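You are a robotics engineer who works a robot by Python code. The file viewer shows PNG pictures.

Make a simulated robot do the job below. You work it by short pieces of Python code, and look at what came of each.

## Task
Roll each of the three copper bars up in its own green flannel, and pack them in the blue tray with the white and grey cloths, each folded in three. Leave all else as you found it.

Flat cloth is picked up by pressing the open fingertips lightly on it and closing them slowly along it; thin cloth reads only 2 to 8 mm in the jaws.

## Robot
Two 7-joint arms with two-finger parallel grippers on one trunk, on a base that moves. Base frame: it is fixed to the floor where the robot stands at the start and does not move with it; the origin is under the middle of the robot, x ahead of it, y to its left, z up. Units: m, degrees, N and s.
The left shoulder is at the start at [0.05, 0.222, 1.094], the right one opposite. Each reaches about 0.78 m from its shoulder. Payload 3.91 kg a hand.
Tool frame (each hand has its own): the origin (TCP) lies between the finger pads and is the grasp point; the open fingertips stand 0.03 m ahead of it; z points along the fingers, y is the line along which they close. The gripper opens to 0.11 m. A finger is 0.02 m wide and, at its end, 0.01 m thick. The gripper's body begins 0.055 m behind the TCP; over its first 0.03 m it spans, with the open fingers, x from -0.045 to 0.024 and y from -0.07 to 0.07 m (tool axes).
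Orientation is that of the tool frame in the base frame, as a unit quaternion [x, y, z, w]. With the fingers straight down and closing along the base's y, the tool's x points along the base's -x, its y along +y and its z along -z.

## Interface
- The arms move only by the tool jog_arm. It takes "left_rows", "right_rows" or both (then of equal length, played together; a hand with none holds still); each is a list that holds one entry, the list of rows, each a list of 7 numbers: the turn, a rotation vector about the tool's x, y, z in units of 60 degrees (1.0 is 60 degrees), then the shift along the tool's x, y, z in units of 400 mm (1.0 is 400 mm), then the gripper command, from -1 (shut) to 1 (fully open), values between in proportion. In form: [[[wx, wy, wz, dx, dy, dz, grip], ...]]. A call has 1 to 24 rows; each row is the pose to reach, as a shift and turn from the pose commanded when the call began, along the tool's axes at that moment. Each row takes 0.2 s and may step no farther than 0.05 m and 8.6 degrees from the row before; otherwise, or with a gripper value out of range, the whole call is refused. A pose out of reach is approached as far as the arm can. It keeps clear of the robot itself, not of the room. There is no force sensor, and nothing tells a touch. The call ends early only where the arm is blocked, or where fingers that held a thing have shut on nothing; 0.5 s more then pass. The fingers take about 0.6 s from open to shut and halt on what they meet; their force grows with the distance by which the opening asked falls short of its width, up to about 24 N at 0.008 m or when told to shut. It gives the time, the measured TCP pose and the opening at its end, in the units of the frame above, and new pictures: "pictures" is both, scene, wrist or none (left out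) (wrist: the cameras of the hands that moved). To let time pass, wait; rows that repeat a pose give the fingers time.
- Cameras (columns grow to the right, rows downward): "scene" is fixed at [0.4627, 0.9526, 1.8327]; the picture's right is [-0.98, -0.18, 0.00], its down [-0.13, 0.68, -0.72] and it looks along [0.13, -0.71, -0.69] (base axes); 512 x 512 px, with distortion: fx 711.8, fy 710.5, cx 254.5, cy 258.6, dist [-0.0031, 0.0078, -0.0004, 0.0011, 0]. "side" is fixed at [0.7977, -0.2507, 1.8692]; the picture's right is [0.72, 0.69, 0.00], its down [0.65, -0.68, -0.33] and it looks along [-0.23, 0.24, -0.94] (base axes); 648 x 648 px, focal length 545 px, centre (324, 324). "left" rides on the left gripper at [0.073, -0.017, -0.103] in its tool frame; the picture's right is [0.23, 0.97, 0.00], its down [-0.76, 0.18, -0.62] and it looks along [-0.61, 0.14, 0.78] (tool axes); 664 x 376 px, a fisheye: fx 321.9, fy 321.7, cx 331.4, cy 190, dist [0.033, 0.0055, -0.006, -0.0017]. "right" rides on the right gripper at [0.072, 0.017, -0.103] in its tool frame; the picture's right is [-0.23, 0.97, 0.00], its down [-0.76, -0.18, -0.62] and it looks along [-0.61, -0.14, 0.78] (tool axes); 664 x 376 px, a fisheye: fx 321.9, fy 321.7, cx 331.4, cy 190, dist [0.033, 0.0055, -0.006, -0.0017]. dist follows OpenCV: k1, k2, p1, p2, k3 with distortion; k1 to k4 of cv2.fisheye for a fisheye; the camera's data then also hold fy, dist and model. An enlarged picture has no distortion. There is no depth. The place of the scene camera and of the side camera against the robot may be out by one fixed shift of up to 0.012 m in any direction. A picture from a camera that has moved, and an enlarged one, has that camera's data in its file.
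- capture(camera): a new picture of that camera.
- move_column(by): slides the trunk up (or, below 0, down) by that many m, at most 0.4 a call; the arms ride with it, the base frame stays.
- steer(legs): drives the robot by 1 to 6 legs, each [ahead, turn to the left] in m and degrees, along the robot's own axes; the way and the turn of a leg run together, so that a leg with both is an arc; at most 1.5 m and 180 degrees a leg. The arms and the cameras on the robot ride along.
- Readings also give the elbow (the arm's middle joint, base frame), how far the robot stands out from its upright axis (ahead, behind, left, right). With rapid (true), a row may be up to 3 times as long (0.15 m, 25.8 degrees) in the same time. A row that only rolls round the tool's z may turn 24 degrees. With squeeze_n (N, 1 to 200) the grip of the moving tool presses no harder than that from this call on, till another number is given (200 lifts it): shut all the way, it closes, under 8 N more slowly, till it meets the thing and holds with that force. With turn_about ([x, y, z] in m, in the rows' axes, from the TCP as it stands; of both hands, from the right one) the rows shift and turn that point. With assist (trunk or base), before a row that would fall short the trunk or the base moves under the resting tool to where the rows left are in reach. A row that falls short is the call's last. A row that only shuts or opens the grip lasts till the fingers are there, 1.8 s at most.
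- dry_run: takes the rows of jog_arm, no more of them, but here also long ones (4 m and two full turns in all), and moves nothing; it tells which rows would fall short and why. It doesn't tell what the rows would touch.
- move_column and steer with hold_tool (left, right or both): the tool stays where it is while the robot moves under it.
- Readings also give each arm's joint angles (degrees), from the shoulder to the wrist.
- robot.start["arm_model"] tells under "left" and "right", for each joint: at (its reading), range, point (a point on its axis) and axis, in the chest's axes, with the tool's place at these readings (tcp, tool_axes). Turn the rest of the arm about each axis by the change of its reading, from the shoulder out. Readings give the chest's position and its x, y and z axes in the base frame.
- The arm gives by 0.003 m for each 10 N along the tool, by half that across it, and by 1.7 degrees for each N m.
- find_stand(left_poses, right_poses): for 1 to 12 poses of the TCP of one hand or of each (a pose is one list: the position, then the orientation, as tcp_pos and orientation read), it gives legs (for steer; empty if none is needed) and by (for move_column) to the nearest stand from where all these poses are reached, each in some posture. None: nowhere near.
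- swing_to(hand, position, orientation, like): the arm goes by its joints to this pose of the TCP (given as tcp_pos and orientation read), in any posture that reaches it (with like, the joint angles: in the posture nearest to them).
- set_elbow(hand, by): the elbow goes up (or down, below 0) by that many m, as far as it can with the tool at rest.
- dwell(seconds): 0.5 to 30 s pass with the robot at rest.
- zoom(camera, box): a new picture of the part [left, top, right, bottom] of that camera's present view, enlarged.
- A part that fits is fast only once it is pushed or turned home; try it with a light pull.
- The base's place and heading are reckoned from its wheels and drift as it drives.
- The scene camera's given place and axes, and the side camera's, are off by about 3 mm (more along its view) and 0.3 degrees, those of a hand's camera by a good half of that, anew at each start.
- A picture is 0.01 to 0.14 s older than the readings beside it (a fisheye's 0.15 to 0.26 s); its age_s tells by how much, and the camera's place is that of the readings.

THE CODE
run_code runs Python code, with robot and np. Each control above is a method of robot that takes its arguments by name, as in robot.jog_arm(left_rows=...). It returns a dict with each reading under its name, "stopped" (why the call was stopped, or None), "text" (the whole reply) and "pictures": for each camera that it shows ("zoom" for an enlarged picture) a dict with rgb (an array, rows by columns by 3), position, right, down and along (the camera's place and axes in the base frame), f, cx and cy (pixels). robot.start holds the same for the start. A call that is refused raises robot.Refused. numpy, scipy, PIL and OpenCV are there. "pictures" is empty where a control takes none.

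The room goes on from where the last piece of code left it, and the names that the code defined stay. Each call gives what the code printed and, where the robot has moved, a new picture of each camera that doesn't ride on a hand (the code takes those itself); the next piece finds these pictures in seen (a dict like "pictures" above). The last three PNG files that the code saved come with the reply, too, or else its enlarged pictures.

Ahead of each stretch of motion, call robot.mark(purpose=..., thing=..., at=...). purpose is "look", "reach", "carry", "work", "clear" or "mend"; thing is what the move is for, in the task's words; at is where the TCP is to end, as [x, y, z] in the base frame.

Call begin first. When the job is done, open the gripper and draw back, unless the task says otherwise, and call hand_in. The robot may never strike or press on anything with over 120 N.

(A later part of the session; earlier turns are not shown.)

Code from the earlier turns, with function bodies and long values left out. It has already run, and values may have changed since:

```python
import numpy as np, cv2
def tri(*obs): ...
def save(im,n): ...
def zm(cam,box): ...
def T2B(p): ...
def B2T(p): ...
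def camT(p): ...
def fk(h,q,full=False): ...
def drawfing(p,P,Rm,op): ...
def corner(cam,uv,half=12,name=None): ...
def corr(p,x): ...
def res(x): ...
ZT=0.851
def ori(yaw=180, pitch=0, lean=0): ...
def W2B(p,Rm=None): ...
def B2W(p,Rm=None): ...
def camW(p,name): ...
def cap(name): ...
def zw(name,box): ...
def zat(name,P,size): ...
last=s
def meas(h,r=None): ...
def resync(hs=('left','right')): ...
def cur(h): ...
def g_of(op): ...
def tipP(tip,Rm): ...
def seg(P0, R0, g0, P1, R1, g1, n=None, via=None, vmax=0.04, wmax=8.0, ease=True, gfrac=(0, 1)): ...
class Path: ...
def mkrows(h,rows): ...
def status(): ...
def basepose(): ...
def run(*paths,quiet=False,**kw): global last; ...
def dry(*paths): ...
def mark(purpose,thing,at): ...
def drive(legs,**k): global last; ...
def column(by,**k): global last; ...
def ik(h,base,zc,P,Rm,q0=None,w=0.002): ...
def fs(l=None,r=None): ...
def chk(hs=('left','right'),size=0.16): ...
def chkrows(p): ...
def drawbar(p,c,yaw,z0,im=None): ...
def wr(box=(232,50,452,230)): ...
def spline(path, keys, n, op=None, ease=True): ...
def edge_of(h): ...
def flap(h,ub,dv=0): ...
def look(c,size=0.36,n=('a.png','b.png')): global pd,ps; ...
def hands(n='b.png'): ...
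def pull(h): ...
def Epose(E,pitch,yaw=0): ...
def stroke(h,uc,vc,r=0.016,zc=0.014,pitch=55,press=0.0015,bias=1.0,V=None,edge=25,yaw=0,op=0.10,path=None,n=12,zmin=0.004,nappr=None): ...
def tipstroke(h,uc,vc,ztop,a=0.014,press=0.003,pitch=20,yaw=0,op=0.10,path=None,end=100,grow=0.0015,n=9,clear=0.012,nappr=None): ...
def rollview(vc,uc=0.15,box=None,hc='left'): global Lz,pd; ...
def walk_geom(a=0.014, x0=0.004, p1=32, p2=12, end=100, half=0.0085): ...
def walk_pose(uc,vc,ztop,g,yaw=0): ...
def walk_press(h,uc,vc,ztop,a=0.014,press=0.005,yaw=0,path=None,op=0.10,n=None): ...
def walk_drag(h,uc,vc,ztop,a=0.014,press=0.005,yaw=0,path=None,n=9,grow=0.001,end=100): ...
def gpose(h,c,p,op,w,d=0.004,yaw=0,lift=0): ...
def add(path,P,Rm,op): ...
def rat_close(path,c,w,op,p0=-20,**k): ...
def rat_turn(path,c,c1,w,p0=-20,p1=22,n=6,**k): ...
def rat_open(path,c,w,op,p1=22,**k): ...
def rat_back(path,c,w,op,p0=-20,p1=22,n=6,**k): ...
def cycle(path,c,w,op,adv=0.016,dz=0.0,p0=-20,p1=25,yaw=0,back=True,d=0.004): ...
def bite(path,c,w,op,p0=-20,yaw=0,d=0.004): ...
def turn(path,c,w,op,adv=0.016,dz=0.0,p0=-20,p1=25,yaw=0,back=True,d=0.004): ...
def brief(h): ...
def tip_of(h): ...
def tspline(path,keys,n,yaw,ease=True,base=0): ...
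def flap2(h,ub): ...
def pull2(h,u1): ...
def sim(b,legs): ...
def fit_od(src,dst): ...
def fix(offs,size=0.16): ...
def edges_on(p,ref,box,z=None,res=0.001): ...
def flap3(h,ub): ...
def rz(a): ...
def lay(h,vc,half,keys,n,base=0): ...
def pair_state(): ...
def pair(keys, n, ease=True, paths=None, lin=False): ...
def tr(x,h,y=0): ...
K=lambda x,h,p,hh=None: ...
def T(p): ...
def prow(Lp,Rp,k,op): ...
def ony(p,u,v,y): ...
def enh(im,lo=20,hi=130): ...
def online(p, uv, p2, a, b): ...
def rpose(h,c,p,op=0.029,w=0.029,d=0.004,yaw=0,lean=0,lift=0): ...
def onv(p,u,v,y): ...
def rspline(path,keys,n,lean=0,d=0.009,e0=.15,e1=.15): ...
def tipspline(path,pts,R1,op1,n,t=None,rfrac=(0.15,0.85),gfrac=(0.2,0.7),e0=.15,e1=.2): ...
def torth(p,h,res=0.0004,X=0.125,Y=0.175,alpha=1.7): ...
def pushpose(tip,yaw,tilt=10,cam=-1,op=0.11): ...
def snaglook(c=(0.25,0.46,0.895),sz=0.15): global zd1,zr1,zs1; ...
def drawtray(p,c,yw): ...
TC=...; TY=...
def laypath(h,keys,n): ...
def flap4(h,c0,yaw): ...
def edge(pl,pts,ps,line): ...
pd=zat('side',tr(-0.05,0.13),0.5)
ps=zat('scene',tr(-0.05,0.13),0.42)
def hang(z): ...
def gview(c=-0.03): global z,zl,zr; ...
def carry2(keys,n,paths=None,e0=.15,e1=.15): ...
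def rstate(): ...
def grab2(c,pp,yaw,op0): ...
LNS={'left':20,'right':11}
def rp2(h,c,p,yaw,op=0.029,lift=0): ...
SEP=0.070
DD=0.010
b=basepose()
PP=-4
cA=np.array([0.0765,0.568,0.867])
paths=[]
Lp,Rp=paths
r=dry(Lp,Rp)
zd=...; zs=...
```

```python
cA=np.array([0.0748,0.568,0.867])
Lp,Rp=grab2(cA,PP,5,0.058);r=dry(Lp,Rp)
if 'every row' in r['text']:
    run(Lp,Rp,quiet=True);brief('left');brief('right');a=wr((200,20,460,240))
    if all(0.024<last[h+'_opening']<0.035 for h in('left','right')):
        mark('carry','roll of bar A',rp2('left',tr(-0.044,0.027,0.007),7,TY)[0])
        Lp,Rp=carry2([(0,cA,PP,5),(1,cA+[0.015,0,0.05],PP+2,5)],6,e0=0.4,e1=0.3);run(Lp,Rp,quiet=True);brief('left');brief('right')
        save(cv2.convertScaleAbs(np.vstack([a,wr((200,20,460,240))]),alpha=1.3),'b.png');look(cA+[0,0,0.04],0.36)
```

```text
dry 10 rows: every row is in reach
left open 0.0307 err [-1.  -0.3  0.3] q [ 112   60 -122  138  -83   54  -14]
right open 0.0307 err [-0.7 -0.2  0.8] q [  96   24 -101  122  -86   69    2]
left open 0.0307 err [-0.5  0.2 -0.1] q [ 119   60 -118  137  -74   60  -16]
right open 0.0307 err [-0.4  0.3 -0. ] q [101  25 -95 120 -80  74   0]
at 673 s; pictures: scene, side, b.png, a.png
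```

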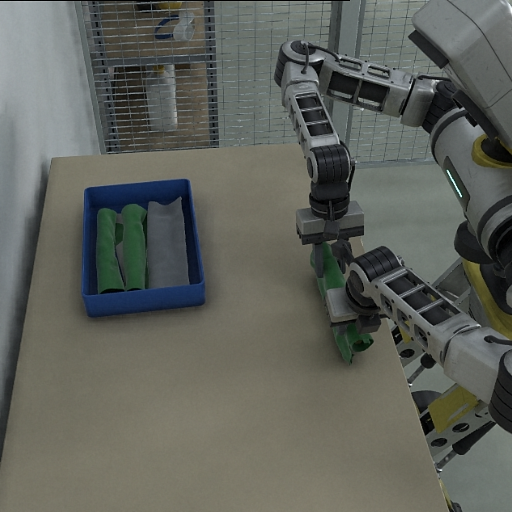

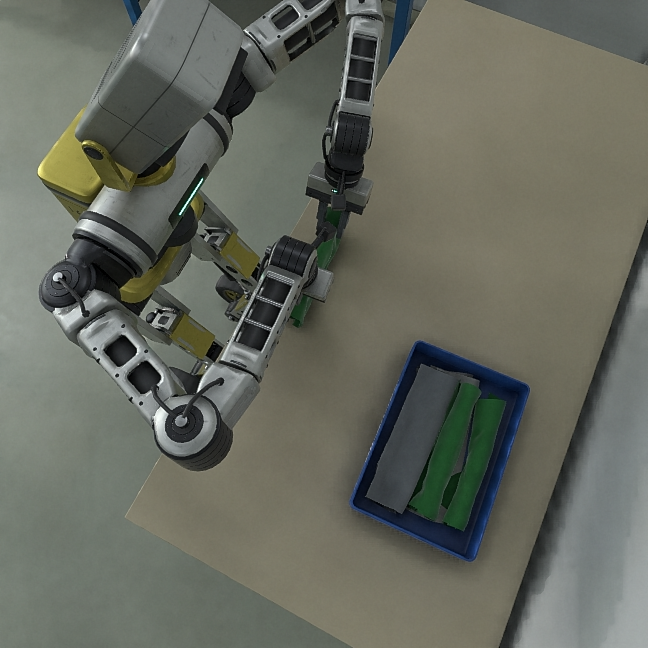

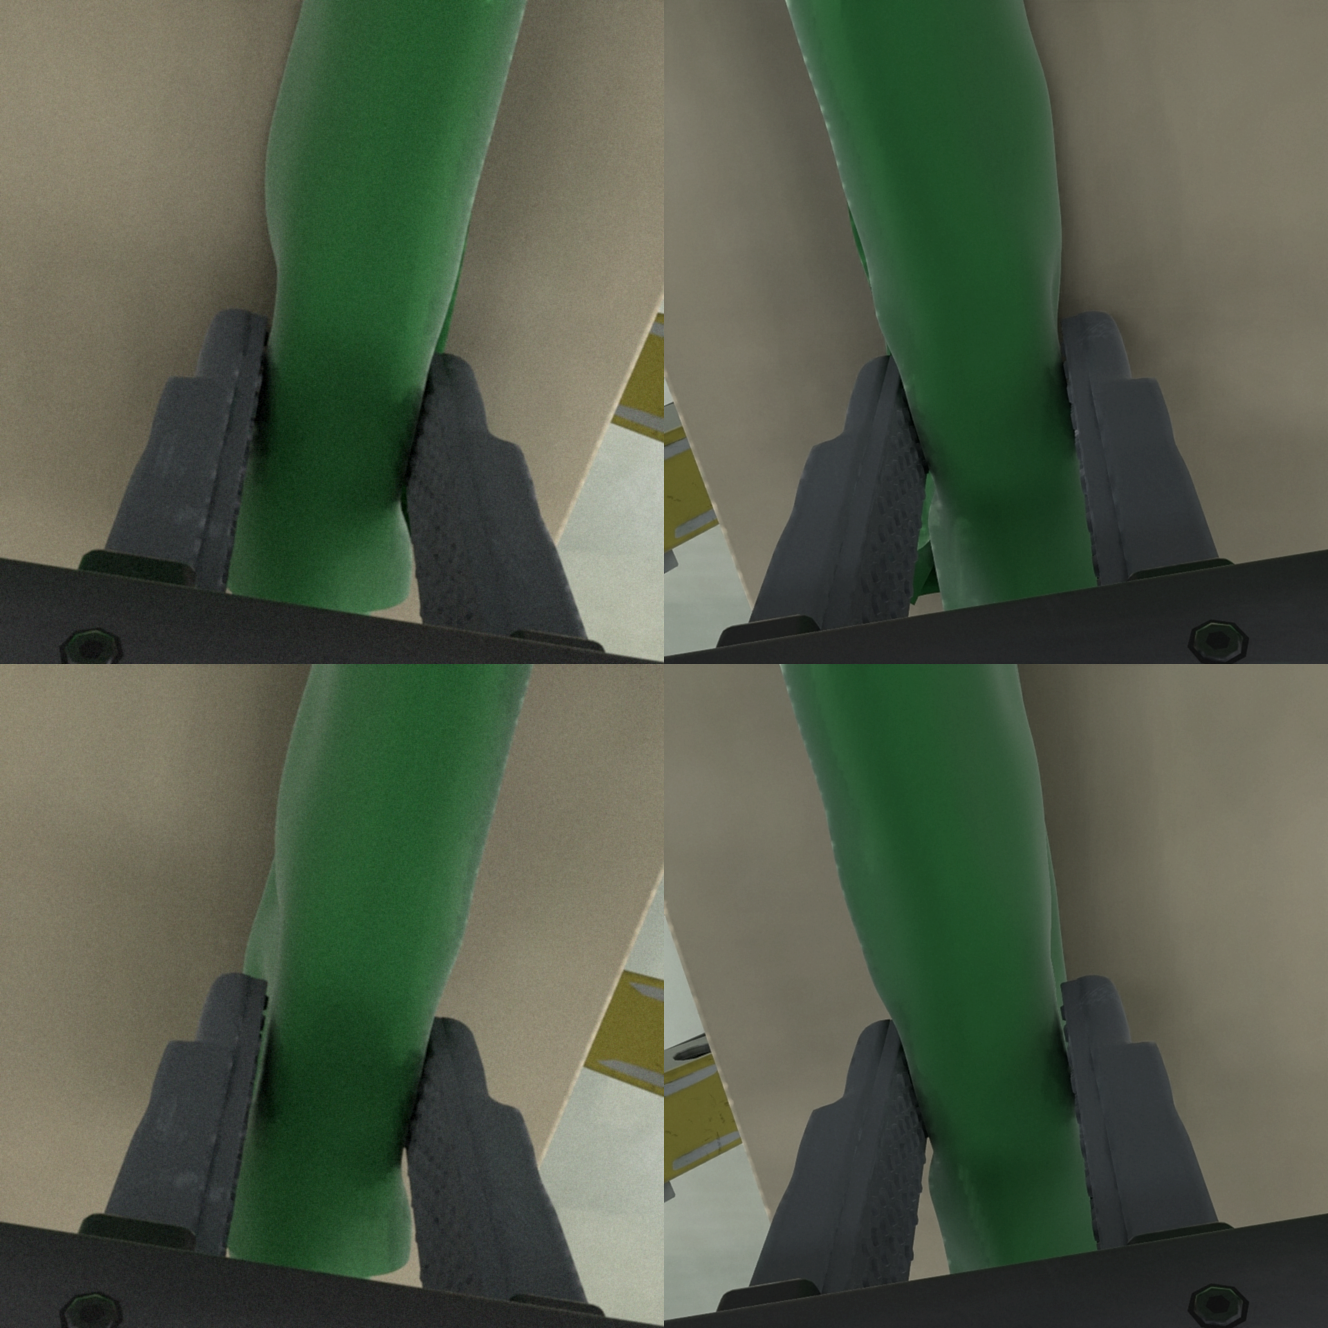

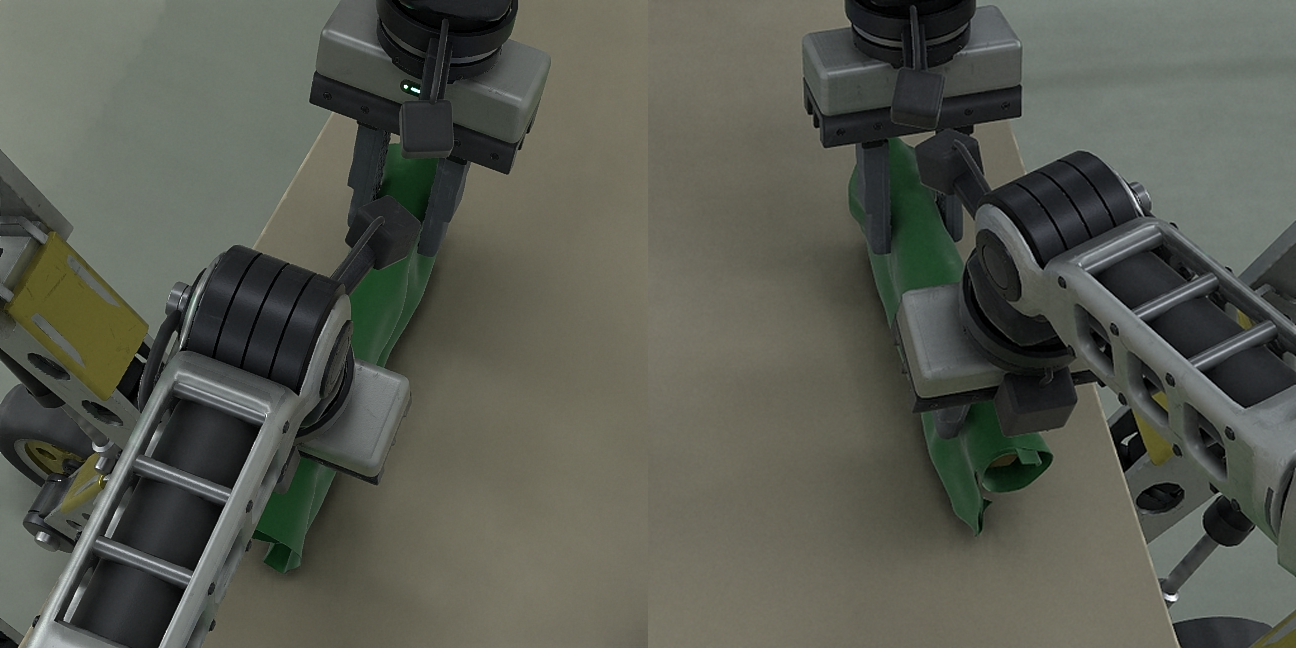

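```python
c,p,y,hs=rstate();print(c,p,y,hs);YC=0.008
Lp,Rp=carry2([(0,c,p,y),(0.35,[0.16,0.52,ZT+0.135],2,4.5),(0.72,[0.27,0.41,ZT+0.168],7,3),(1,tr(-0.085,0.158,YC),8,TY)],19,e0=0.25,e1=0.25)
print(chkrows(Lp),chkrows(Rp));r=dry(Lp,Rp)
if 'every row' in r['text']:
    run(Lp,Rp);save(cv2.convertScaleAbs(wr((200,20,460,240)),alpha=1.3),'b.png');look(tr(-0.07,0.11),0.40)
    save(np.vstack([drawtray(cap(h),TC,TY) for h in('left','right')]),'c.png')
    for x,pp in((-0.040,8),(-0.040,9),(-0.043,8)): print(x,pp,*ik('left',basepose(),1.097,*rp2('left',tr(x,0.027,YC),pp,TY))[:3])
```

```text
[0.0898 0.568  0.917 ] -2.0000000000000075 5.000000000000017 0.07000000000000002
(np.float64(0.033), np.float64(1.2)) (np.float64(0.033), np.float64(1.2))
dry 19 rows: every row is in reach
left tcp [0.3513 0.4319 1.0315] err mm [-0.1  0.3 -0.1] deg 0.3 open 0.0307 q [ 108   -2 -102   48  -61   73  -42]
right tcp [0.358  0.2813 1.0324] err mm [ 0.4  0.2 -0. ] deg 0.5 open 0.0307 q [104  37 -90  67 -78  90 -61]
t 676.8 base [-0.2167  0.4933  0.9297] chest z 1.0971
-0.04 8 [ 87 -12 -84  22 -85  72 -58] 0.0 0.0
-0.04 9 [ 86 -10 -84  27 -86  71 -55] 0.0 0.0
-0.043 8 [ 86 -10 -84  26 -86  71 -56] 0.0 0.0
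at 677 s; pictures: scene, side, b.png, a.png, c.png
```

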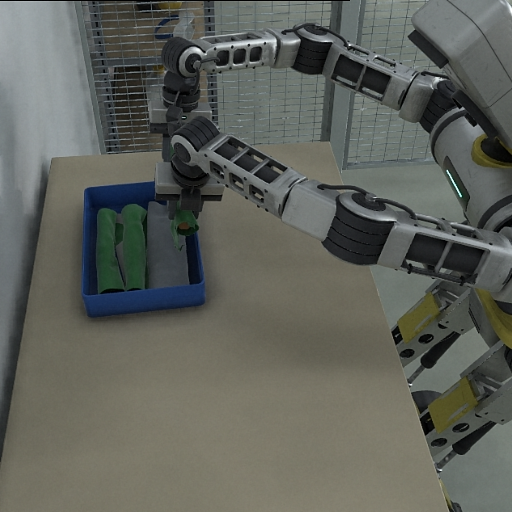

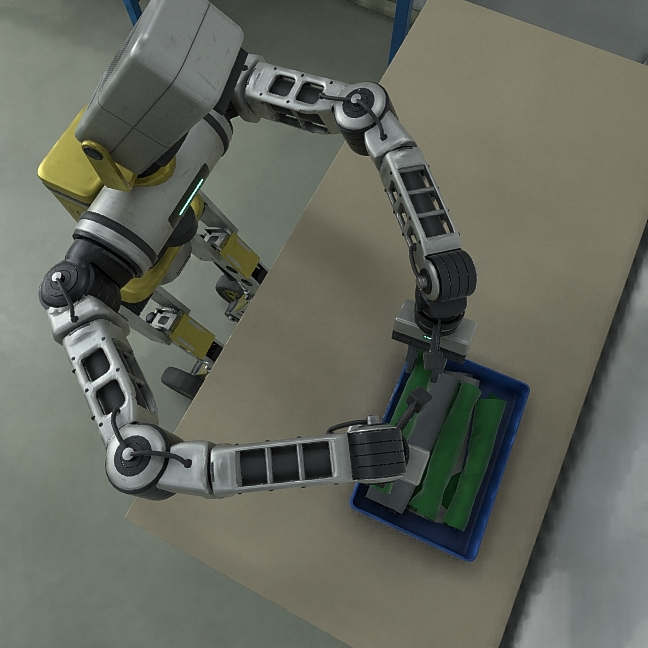

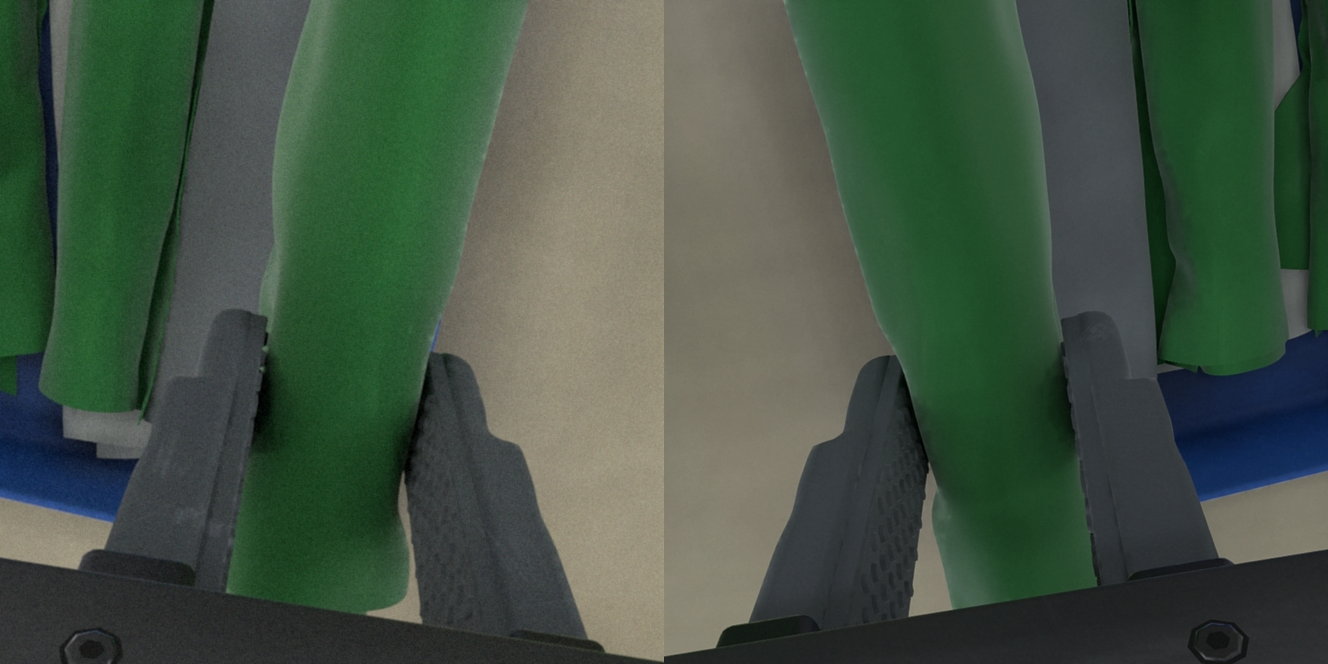

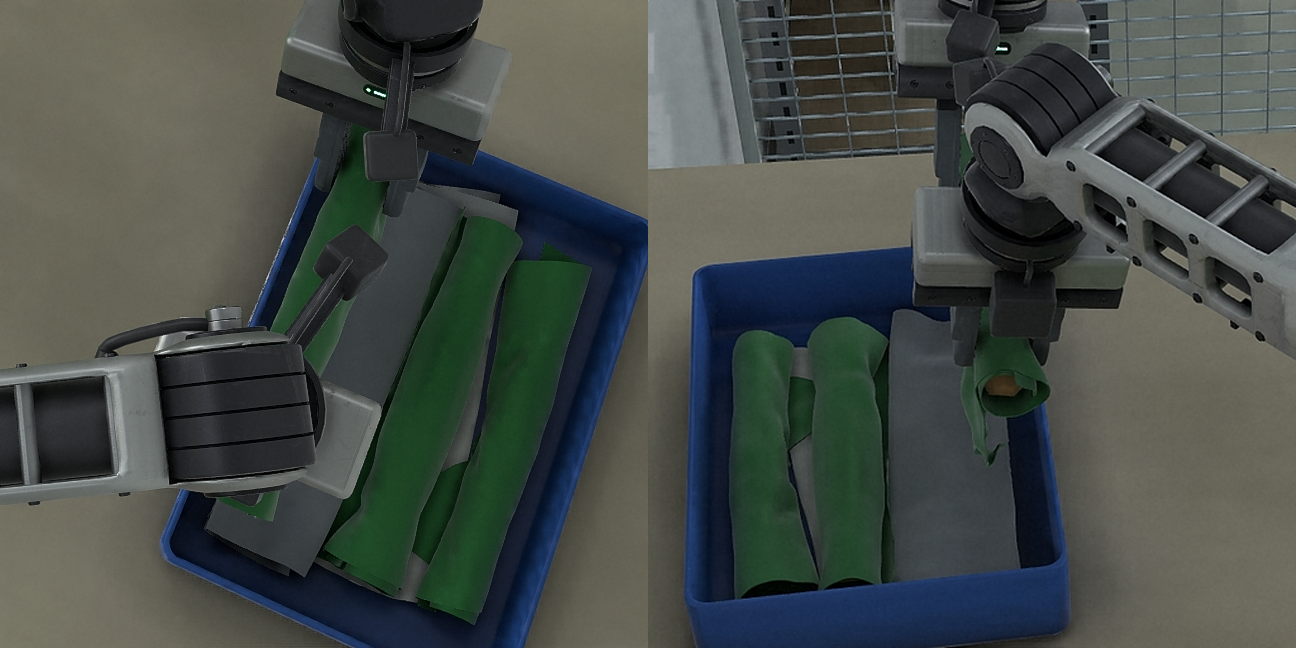

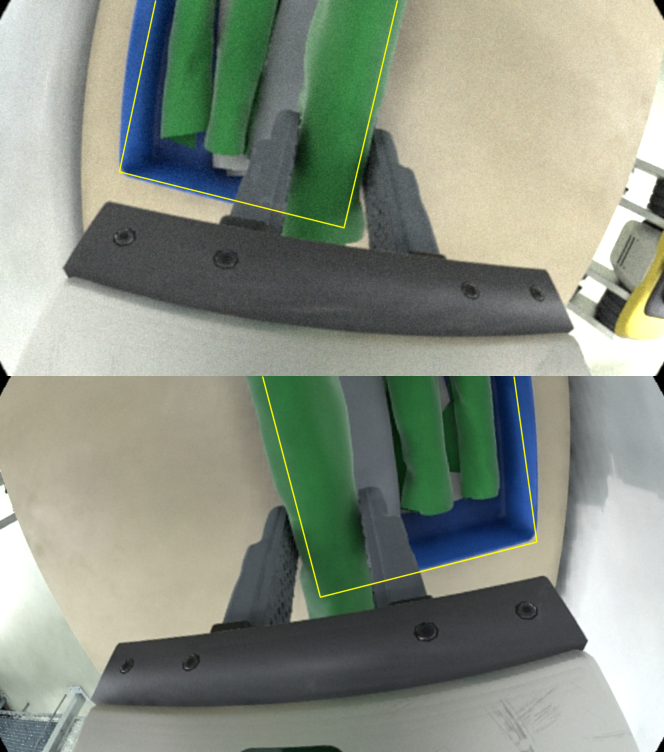

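```python
c,p,y,hs=rstate()
Lp,Rp=carry2([(0,c,p,y),(0.45,tr(-0.074,0.088,YC),7,TY),(0.66,tr(-0.068,0.061,YC),7,TY),(0.85,tr(-0.055,0.044,YC),8,TY),(1,tr(-0.041,0.036,YC),9,TY)],15,e0=0.2,e1=0.25)
print(chkrows(Lp),chkrows(Rp));r=dry(Lp,Rp)
if 'every row' in r['text']:
    run(Lp,Rp);look(tr(-0.02,0.03),0.40);save(cv2.convertScaleAbs(wr((170,0,490,260)),alpha=1.4),'b.png')
    z=zat('scene',tr(-0.04,0.03,0.11),0.16);save(cv2.convertScaleAbs(cv2.resize(z['rgb'],(760,760),interpolation=cv2.INTER_CUBIC),alpha=1.8),'c.png')
```

```text
(np.float64(0.014), np.float64(0.6)) (np.float64(0.014), np.float64(0.6))
dry 15 rows: every row is in reach
left tcp [0.3951 0.4332 0.9088] err mm [ 0.1 -0.2 -0.8] deg 0.2 open 0.0304 q [  93  -10 -104   28  -65   66  -56]
right tcp [0.4011 0.2826 0.9099] err mm [-0.1 -0.3 -0.5] deg 0.4 open 0.0304 q [ 92  31 -94  56 -80  76 -69]
t 680.7 base [-0.2167  0.4933  0.9297] chest z 1.0964
at 681 s; pictures: scene, side, a.png, b.png, c.png
```

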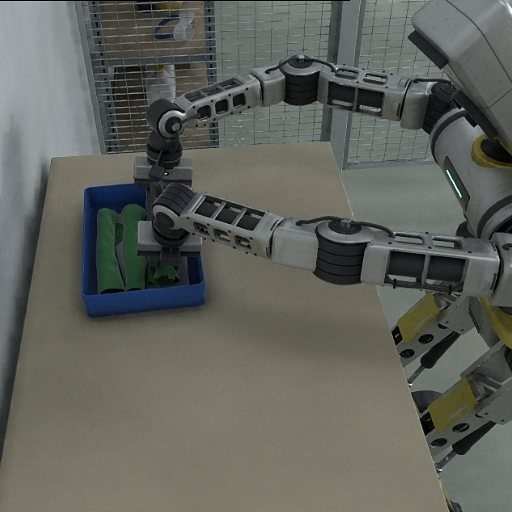

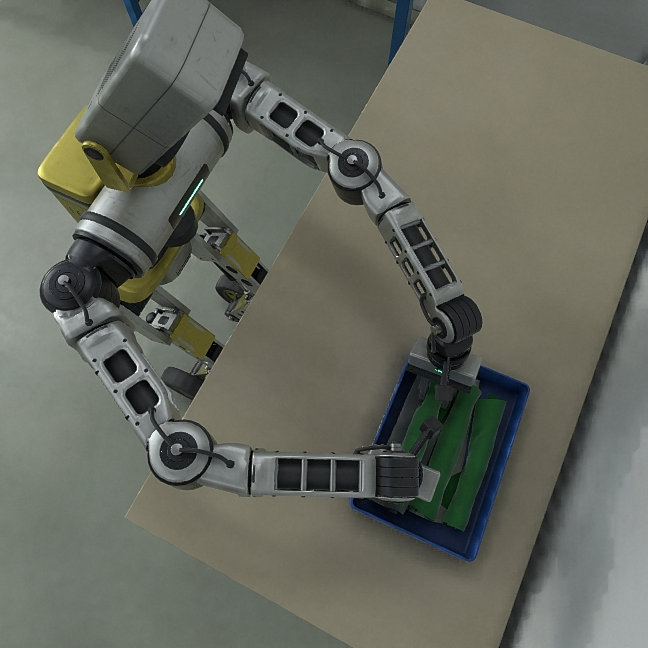

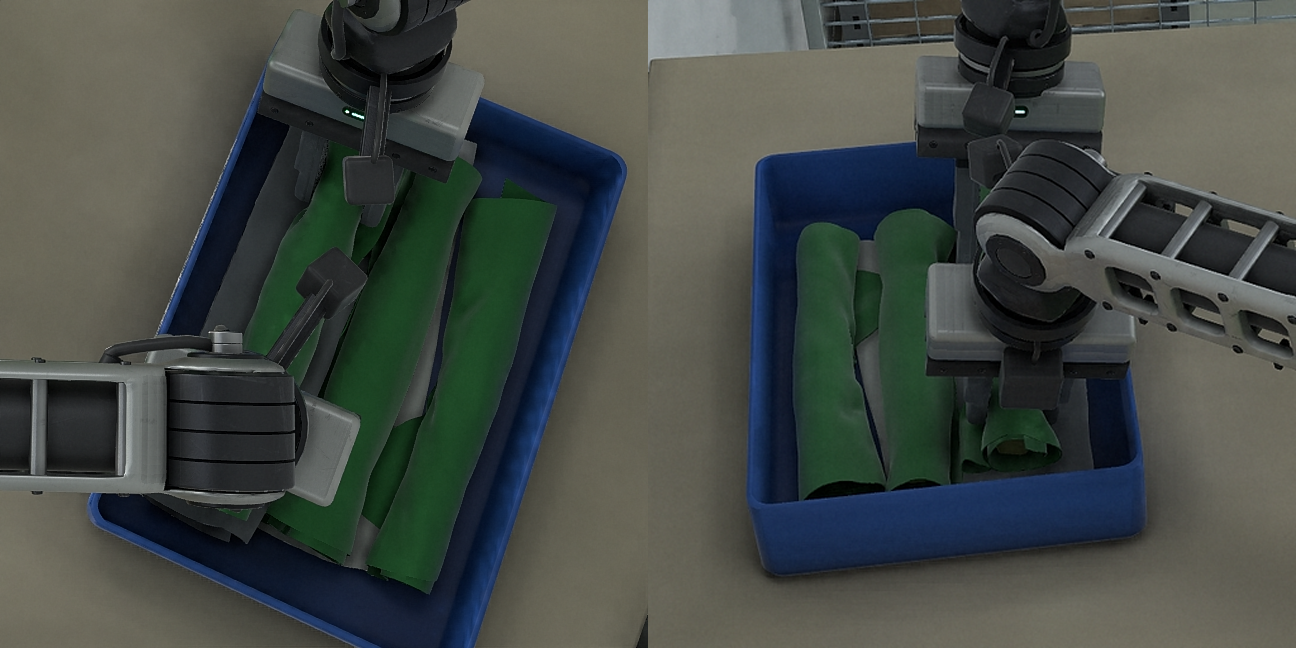

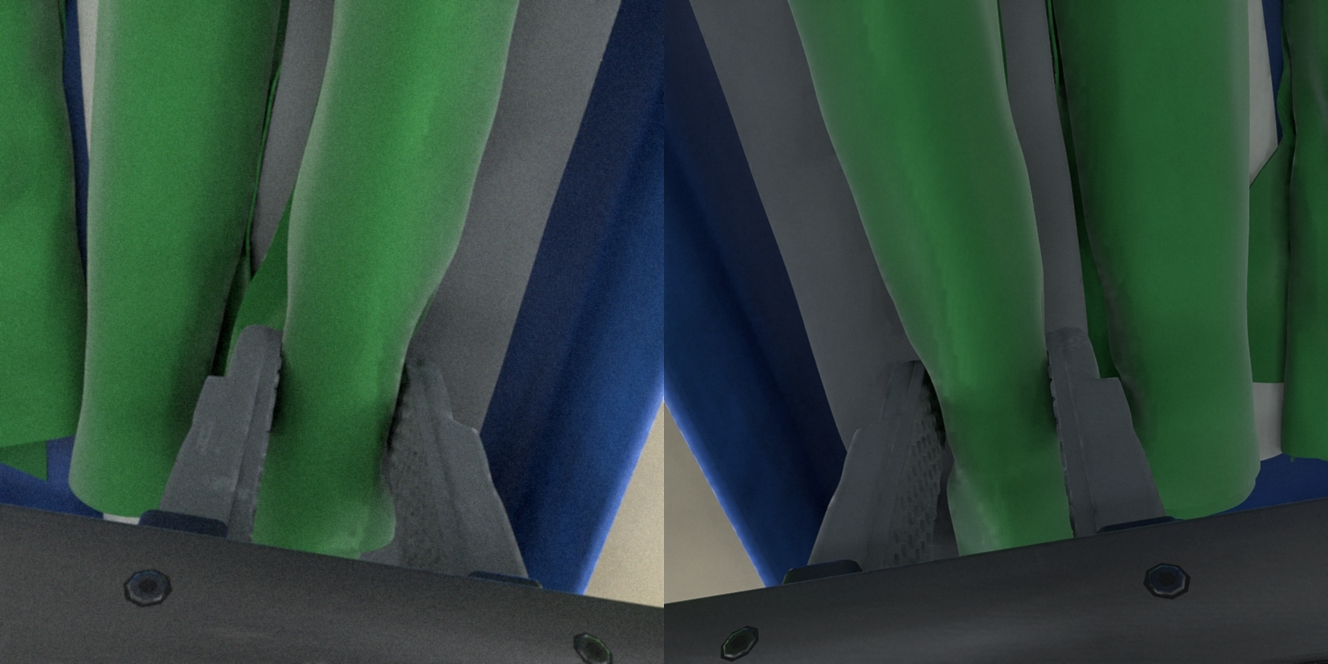

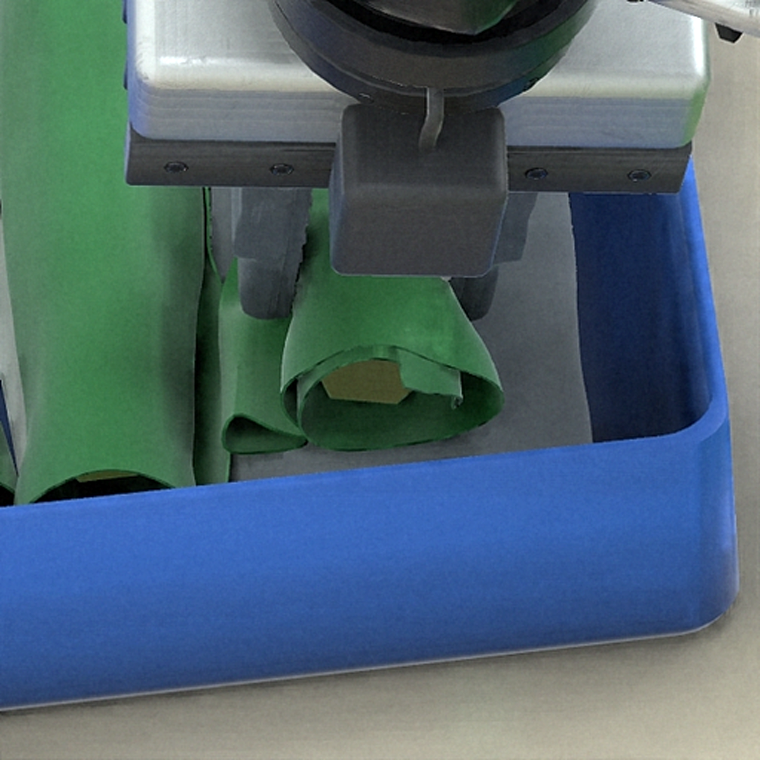

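```python
c,p,y,hs=rstate()
Lp,Rp=carry2([(0,c,p,y),(1,tr(-0.040,0.0252,YC),8.5,TY)],4,e1=0.4);Lp.hold(1);Rp.hold(1)
r=dry(Lp,Rp)
if 'every row' in r['text']:
    run(Lp,Rp,quiet=True);brief('left');brief('right')
    save(cv2.convertScaleAbs(wr((170,0,490,260)),alpha=1.4),'b.png')
    z=zat('scene',tr(-0.04,0.03,0.11),0.16);save(cv2.convertScaleAbs(cv2.resize(z['rgb'],(760,760),interpolation=cv2.INTER_CUBIC),alpha=1.8),'c.png')
```

```text
dry 5 rows: every row is in reach
left open 0.0304 err [ 0.2 -0.2  0.3] q [  91  -11 -104   26  -65   66  -57]
right open 0.0304 err [-0.2 -0.4  0.5] q [ 91  31 -94  55 -80  75 -70]
at 682 s; pictures: scene, side, b.png, c.png
```

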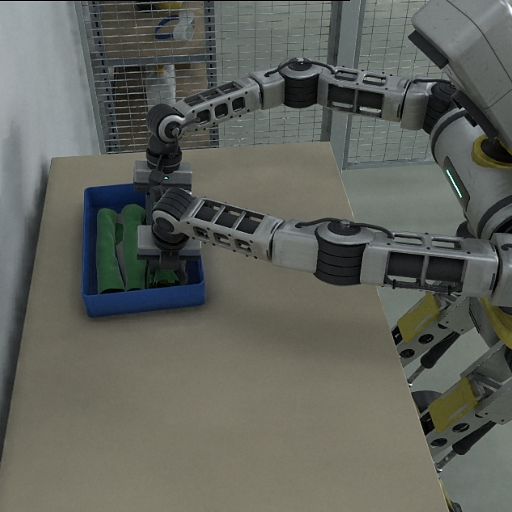

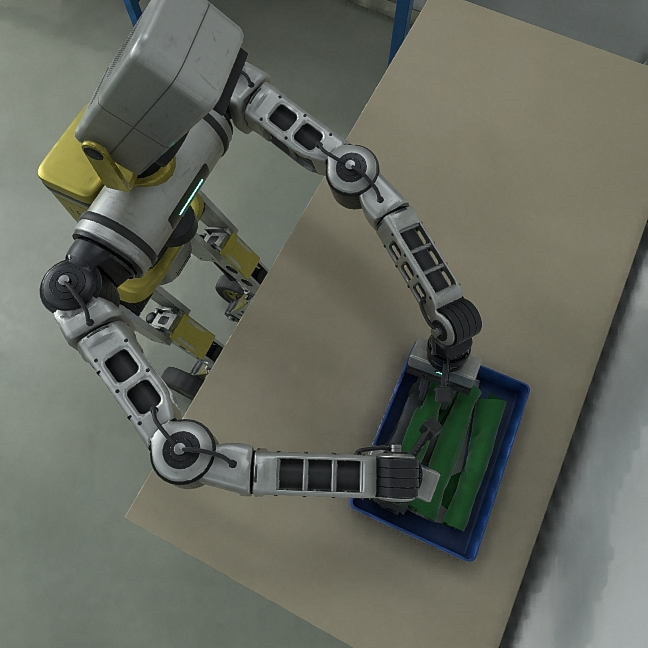

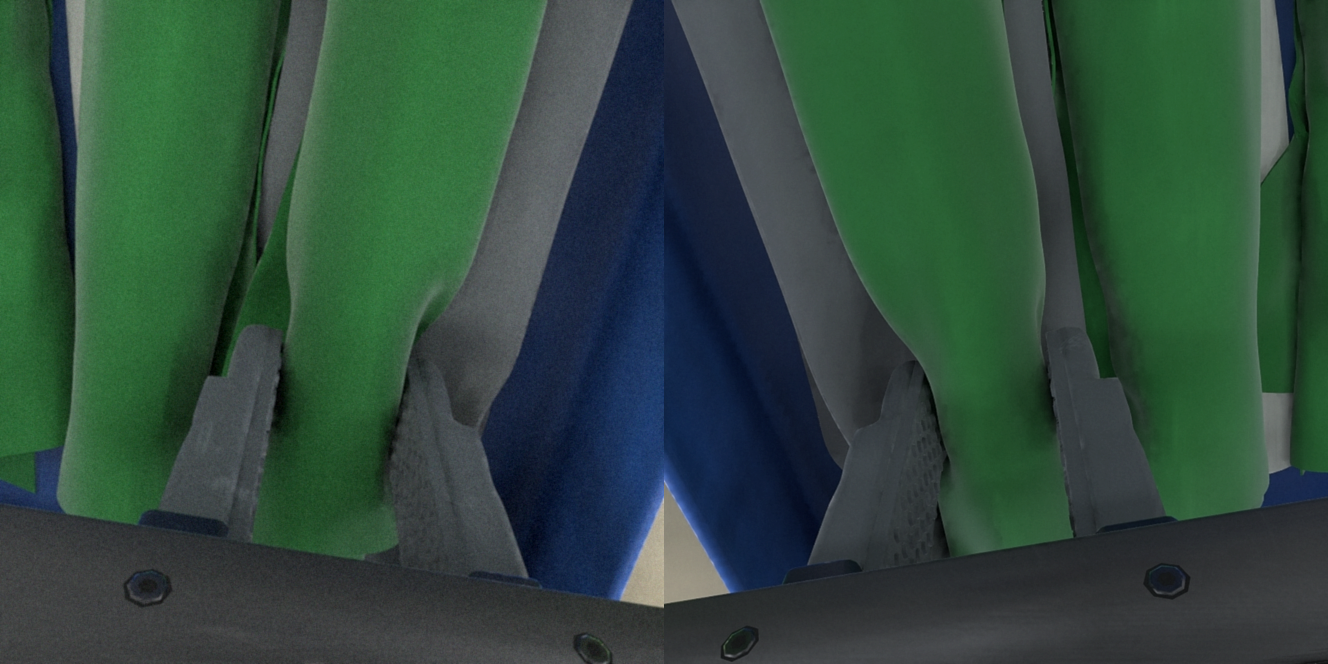

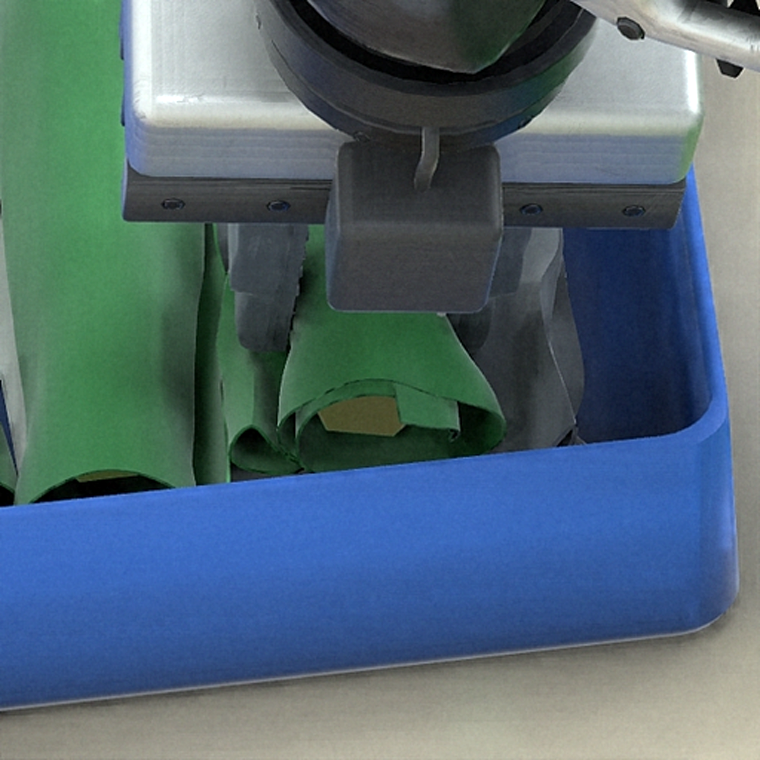

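```python
Lp,Rp=Path('left'),Path('right')
for p in(Lp,Rp):
    for x,h,pp,o in[(-0.040,0.0247,8.5,0),(-0.040,0.0247,8.5,0.034),(-0.040,0.0262,8.5,0.040),(-0.040,0.028,8.5,0.041),(-0.0415,0.038,8.5,0.041),(-0.044,0.056,8.5,0.043),(-0.048,0.078,8.5,0.047),(-0.058,0.102,8.5,0.055)]:
        add(p,*rp2(p.h,tr(x,h,YC),pp,TY),o)
Lp.to([0.16,0.70,1.03],ori(90,5),op=0.08,via=[Lp.P+[-0.05,0.03,0.06]],n=11)
Rp.to([0.16,0.22,1.03],ori(-90,5),op=0.08,via=[Rp.P+[-0.05,-0.01,0.06]],n=11)
print(chkrows(Lp),chkrows(Rp));r=dry(Lp,Rp)
if 'every row' in r['text'] and chkrows(Lp)[0]<0.05:
    mark('clear','roll of bar A',Lp.P);run(Lp,Rp);look(tr(0.0,0.02),0.40)
    save(np.hstack([torth(pd,0.02),torth(ps,0.02)]),'c.png')
```

```text
(np.float64(0.041), np.float64(2.3)) (np.float64(0.028), np.float64(1.4))
dry 19 rows: every row is in reach
left tcp [0.1596 0.7003 1.0294] err mm [-0.4  0.3 -0.6] deg 0.3 open 0.0806 q [ 133   50 -116  118  -67   84  -30]
right tcp [0.1592 0.2201 1.0303] err mm [-0.8  0.1  0.3] deg 0.1 open 0.0803 q [113  68 -91 119 -77 100 -37]
t 686.3 base [-0.2167  0.4933  0.9297] chest z 1.0977
at 686 s; pictures: scene, side, a.png, c.png
```

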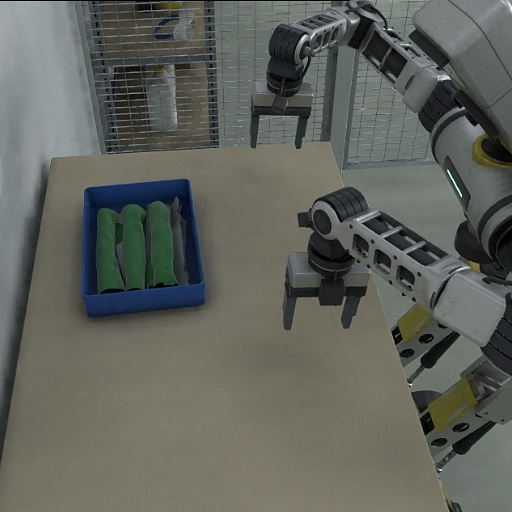

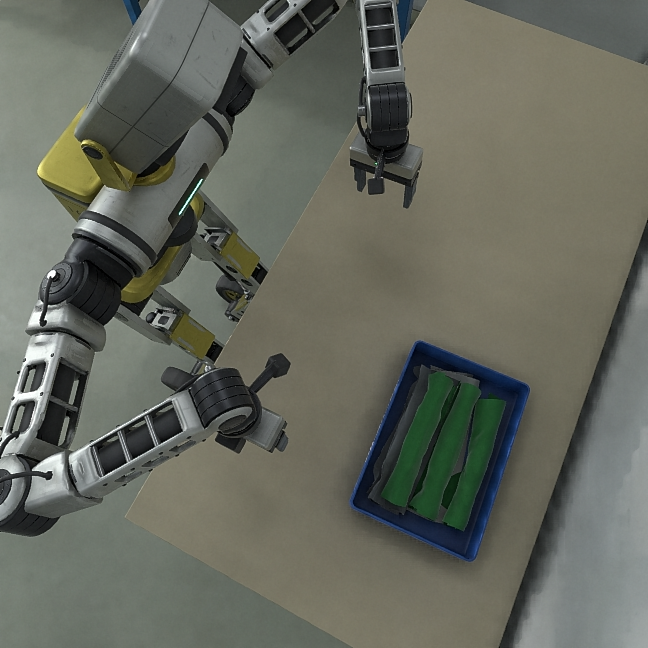

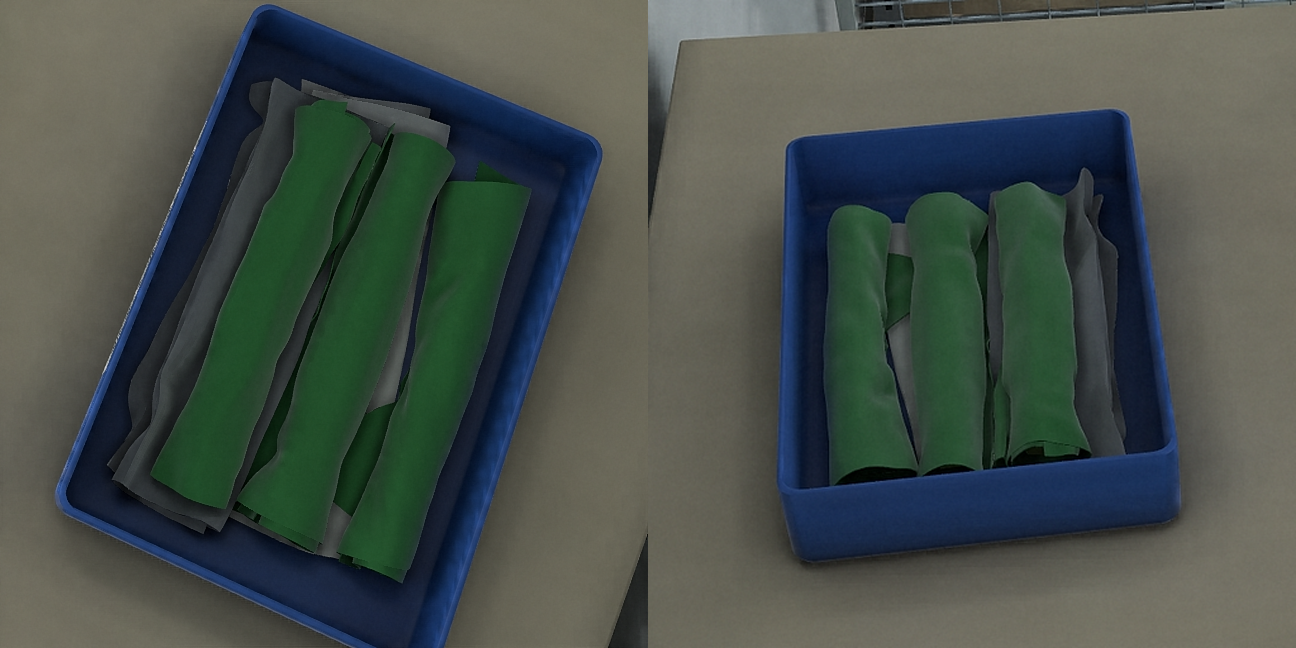

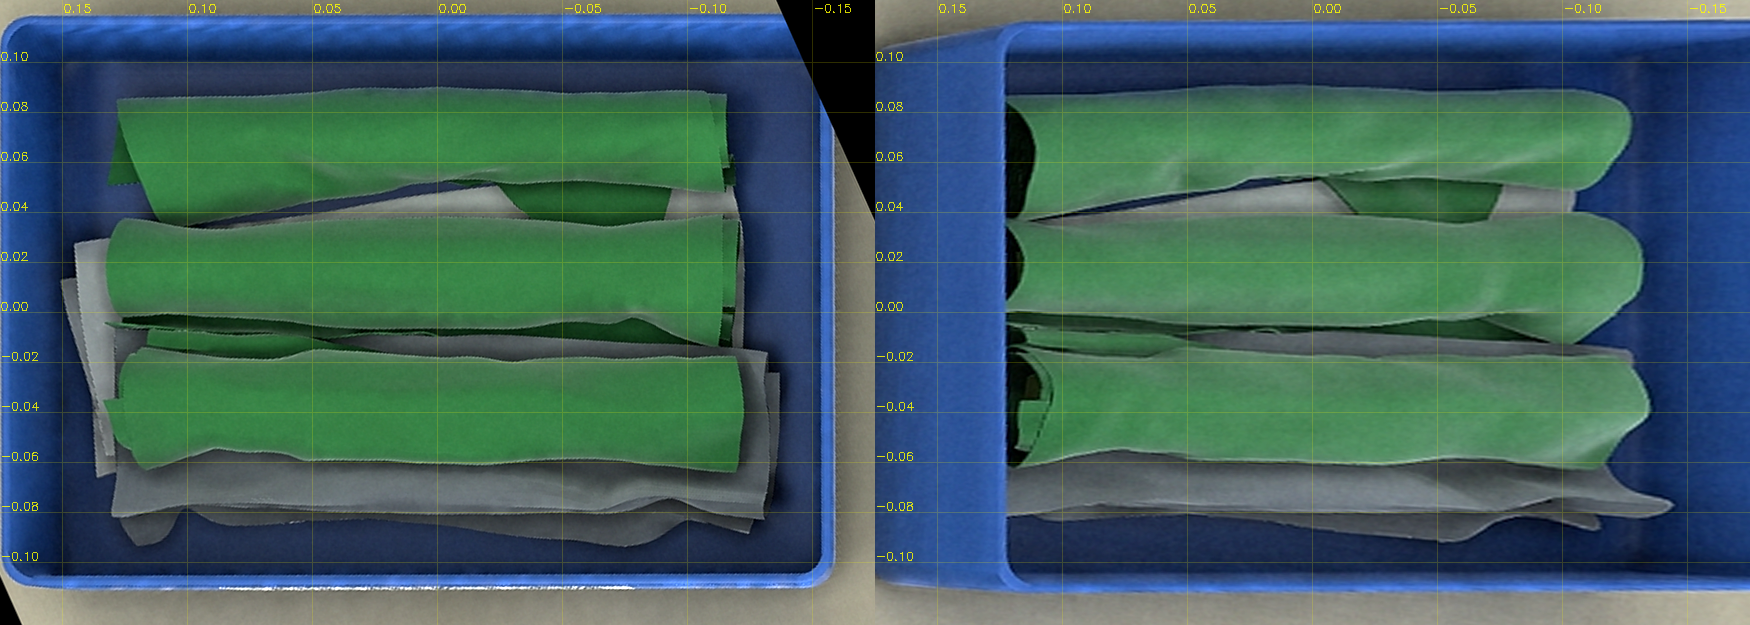

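```python
k=512/648
print('grey ridge right corner',T(tri((pd,112,481),(ps,(1086-648)*k,167*k))[0]))
print('grey hem right corner',T(tri((pd,108,465),(ps,(1102-648)*k,195*k))[0]))
save(np.hstack([drawtray(pd,TC,TY),cv2.resize(drawtray(ps,TC,TY),(648,648),interpolation=cv2.INTER_CUBIC)]),'a.png')
z1=zat('side',tr(-0.01,0.02,-0.09),0.22);z2=zat('side',tr(-0.01,0.02,0.09),0.22)
save(cv2.convertScaleAbs(np.hstack([cv2.resize(z['rgb'],(900,900),interpolation=cv2.INTER_CUBIC) for z in(z1,z2)]),alpha=2.0),'b.png')
z1=zat('scene',tr(-0.03,0.02,-0.08),0.2);z2=zat('scene',tr(0.0,0.02,0.08),0.22)
save(cv2.convertScaleAbs(np.hstack([cv2.resize(z['rgb'],(900,900),interpolation=cv2.INTER_CUBIC) for z in(z1,z2)]),alpha=2.0),'c.png')
```

```text
grey ridge right corner [-0.0803 -0.132   0.0292]
grey hem right corner [-0.0868 -0.1237  0.0116]
at 686 s; pictures: a.png, b.png, c.png
```

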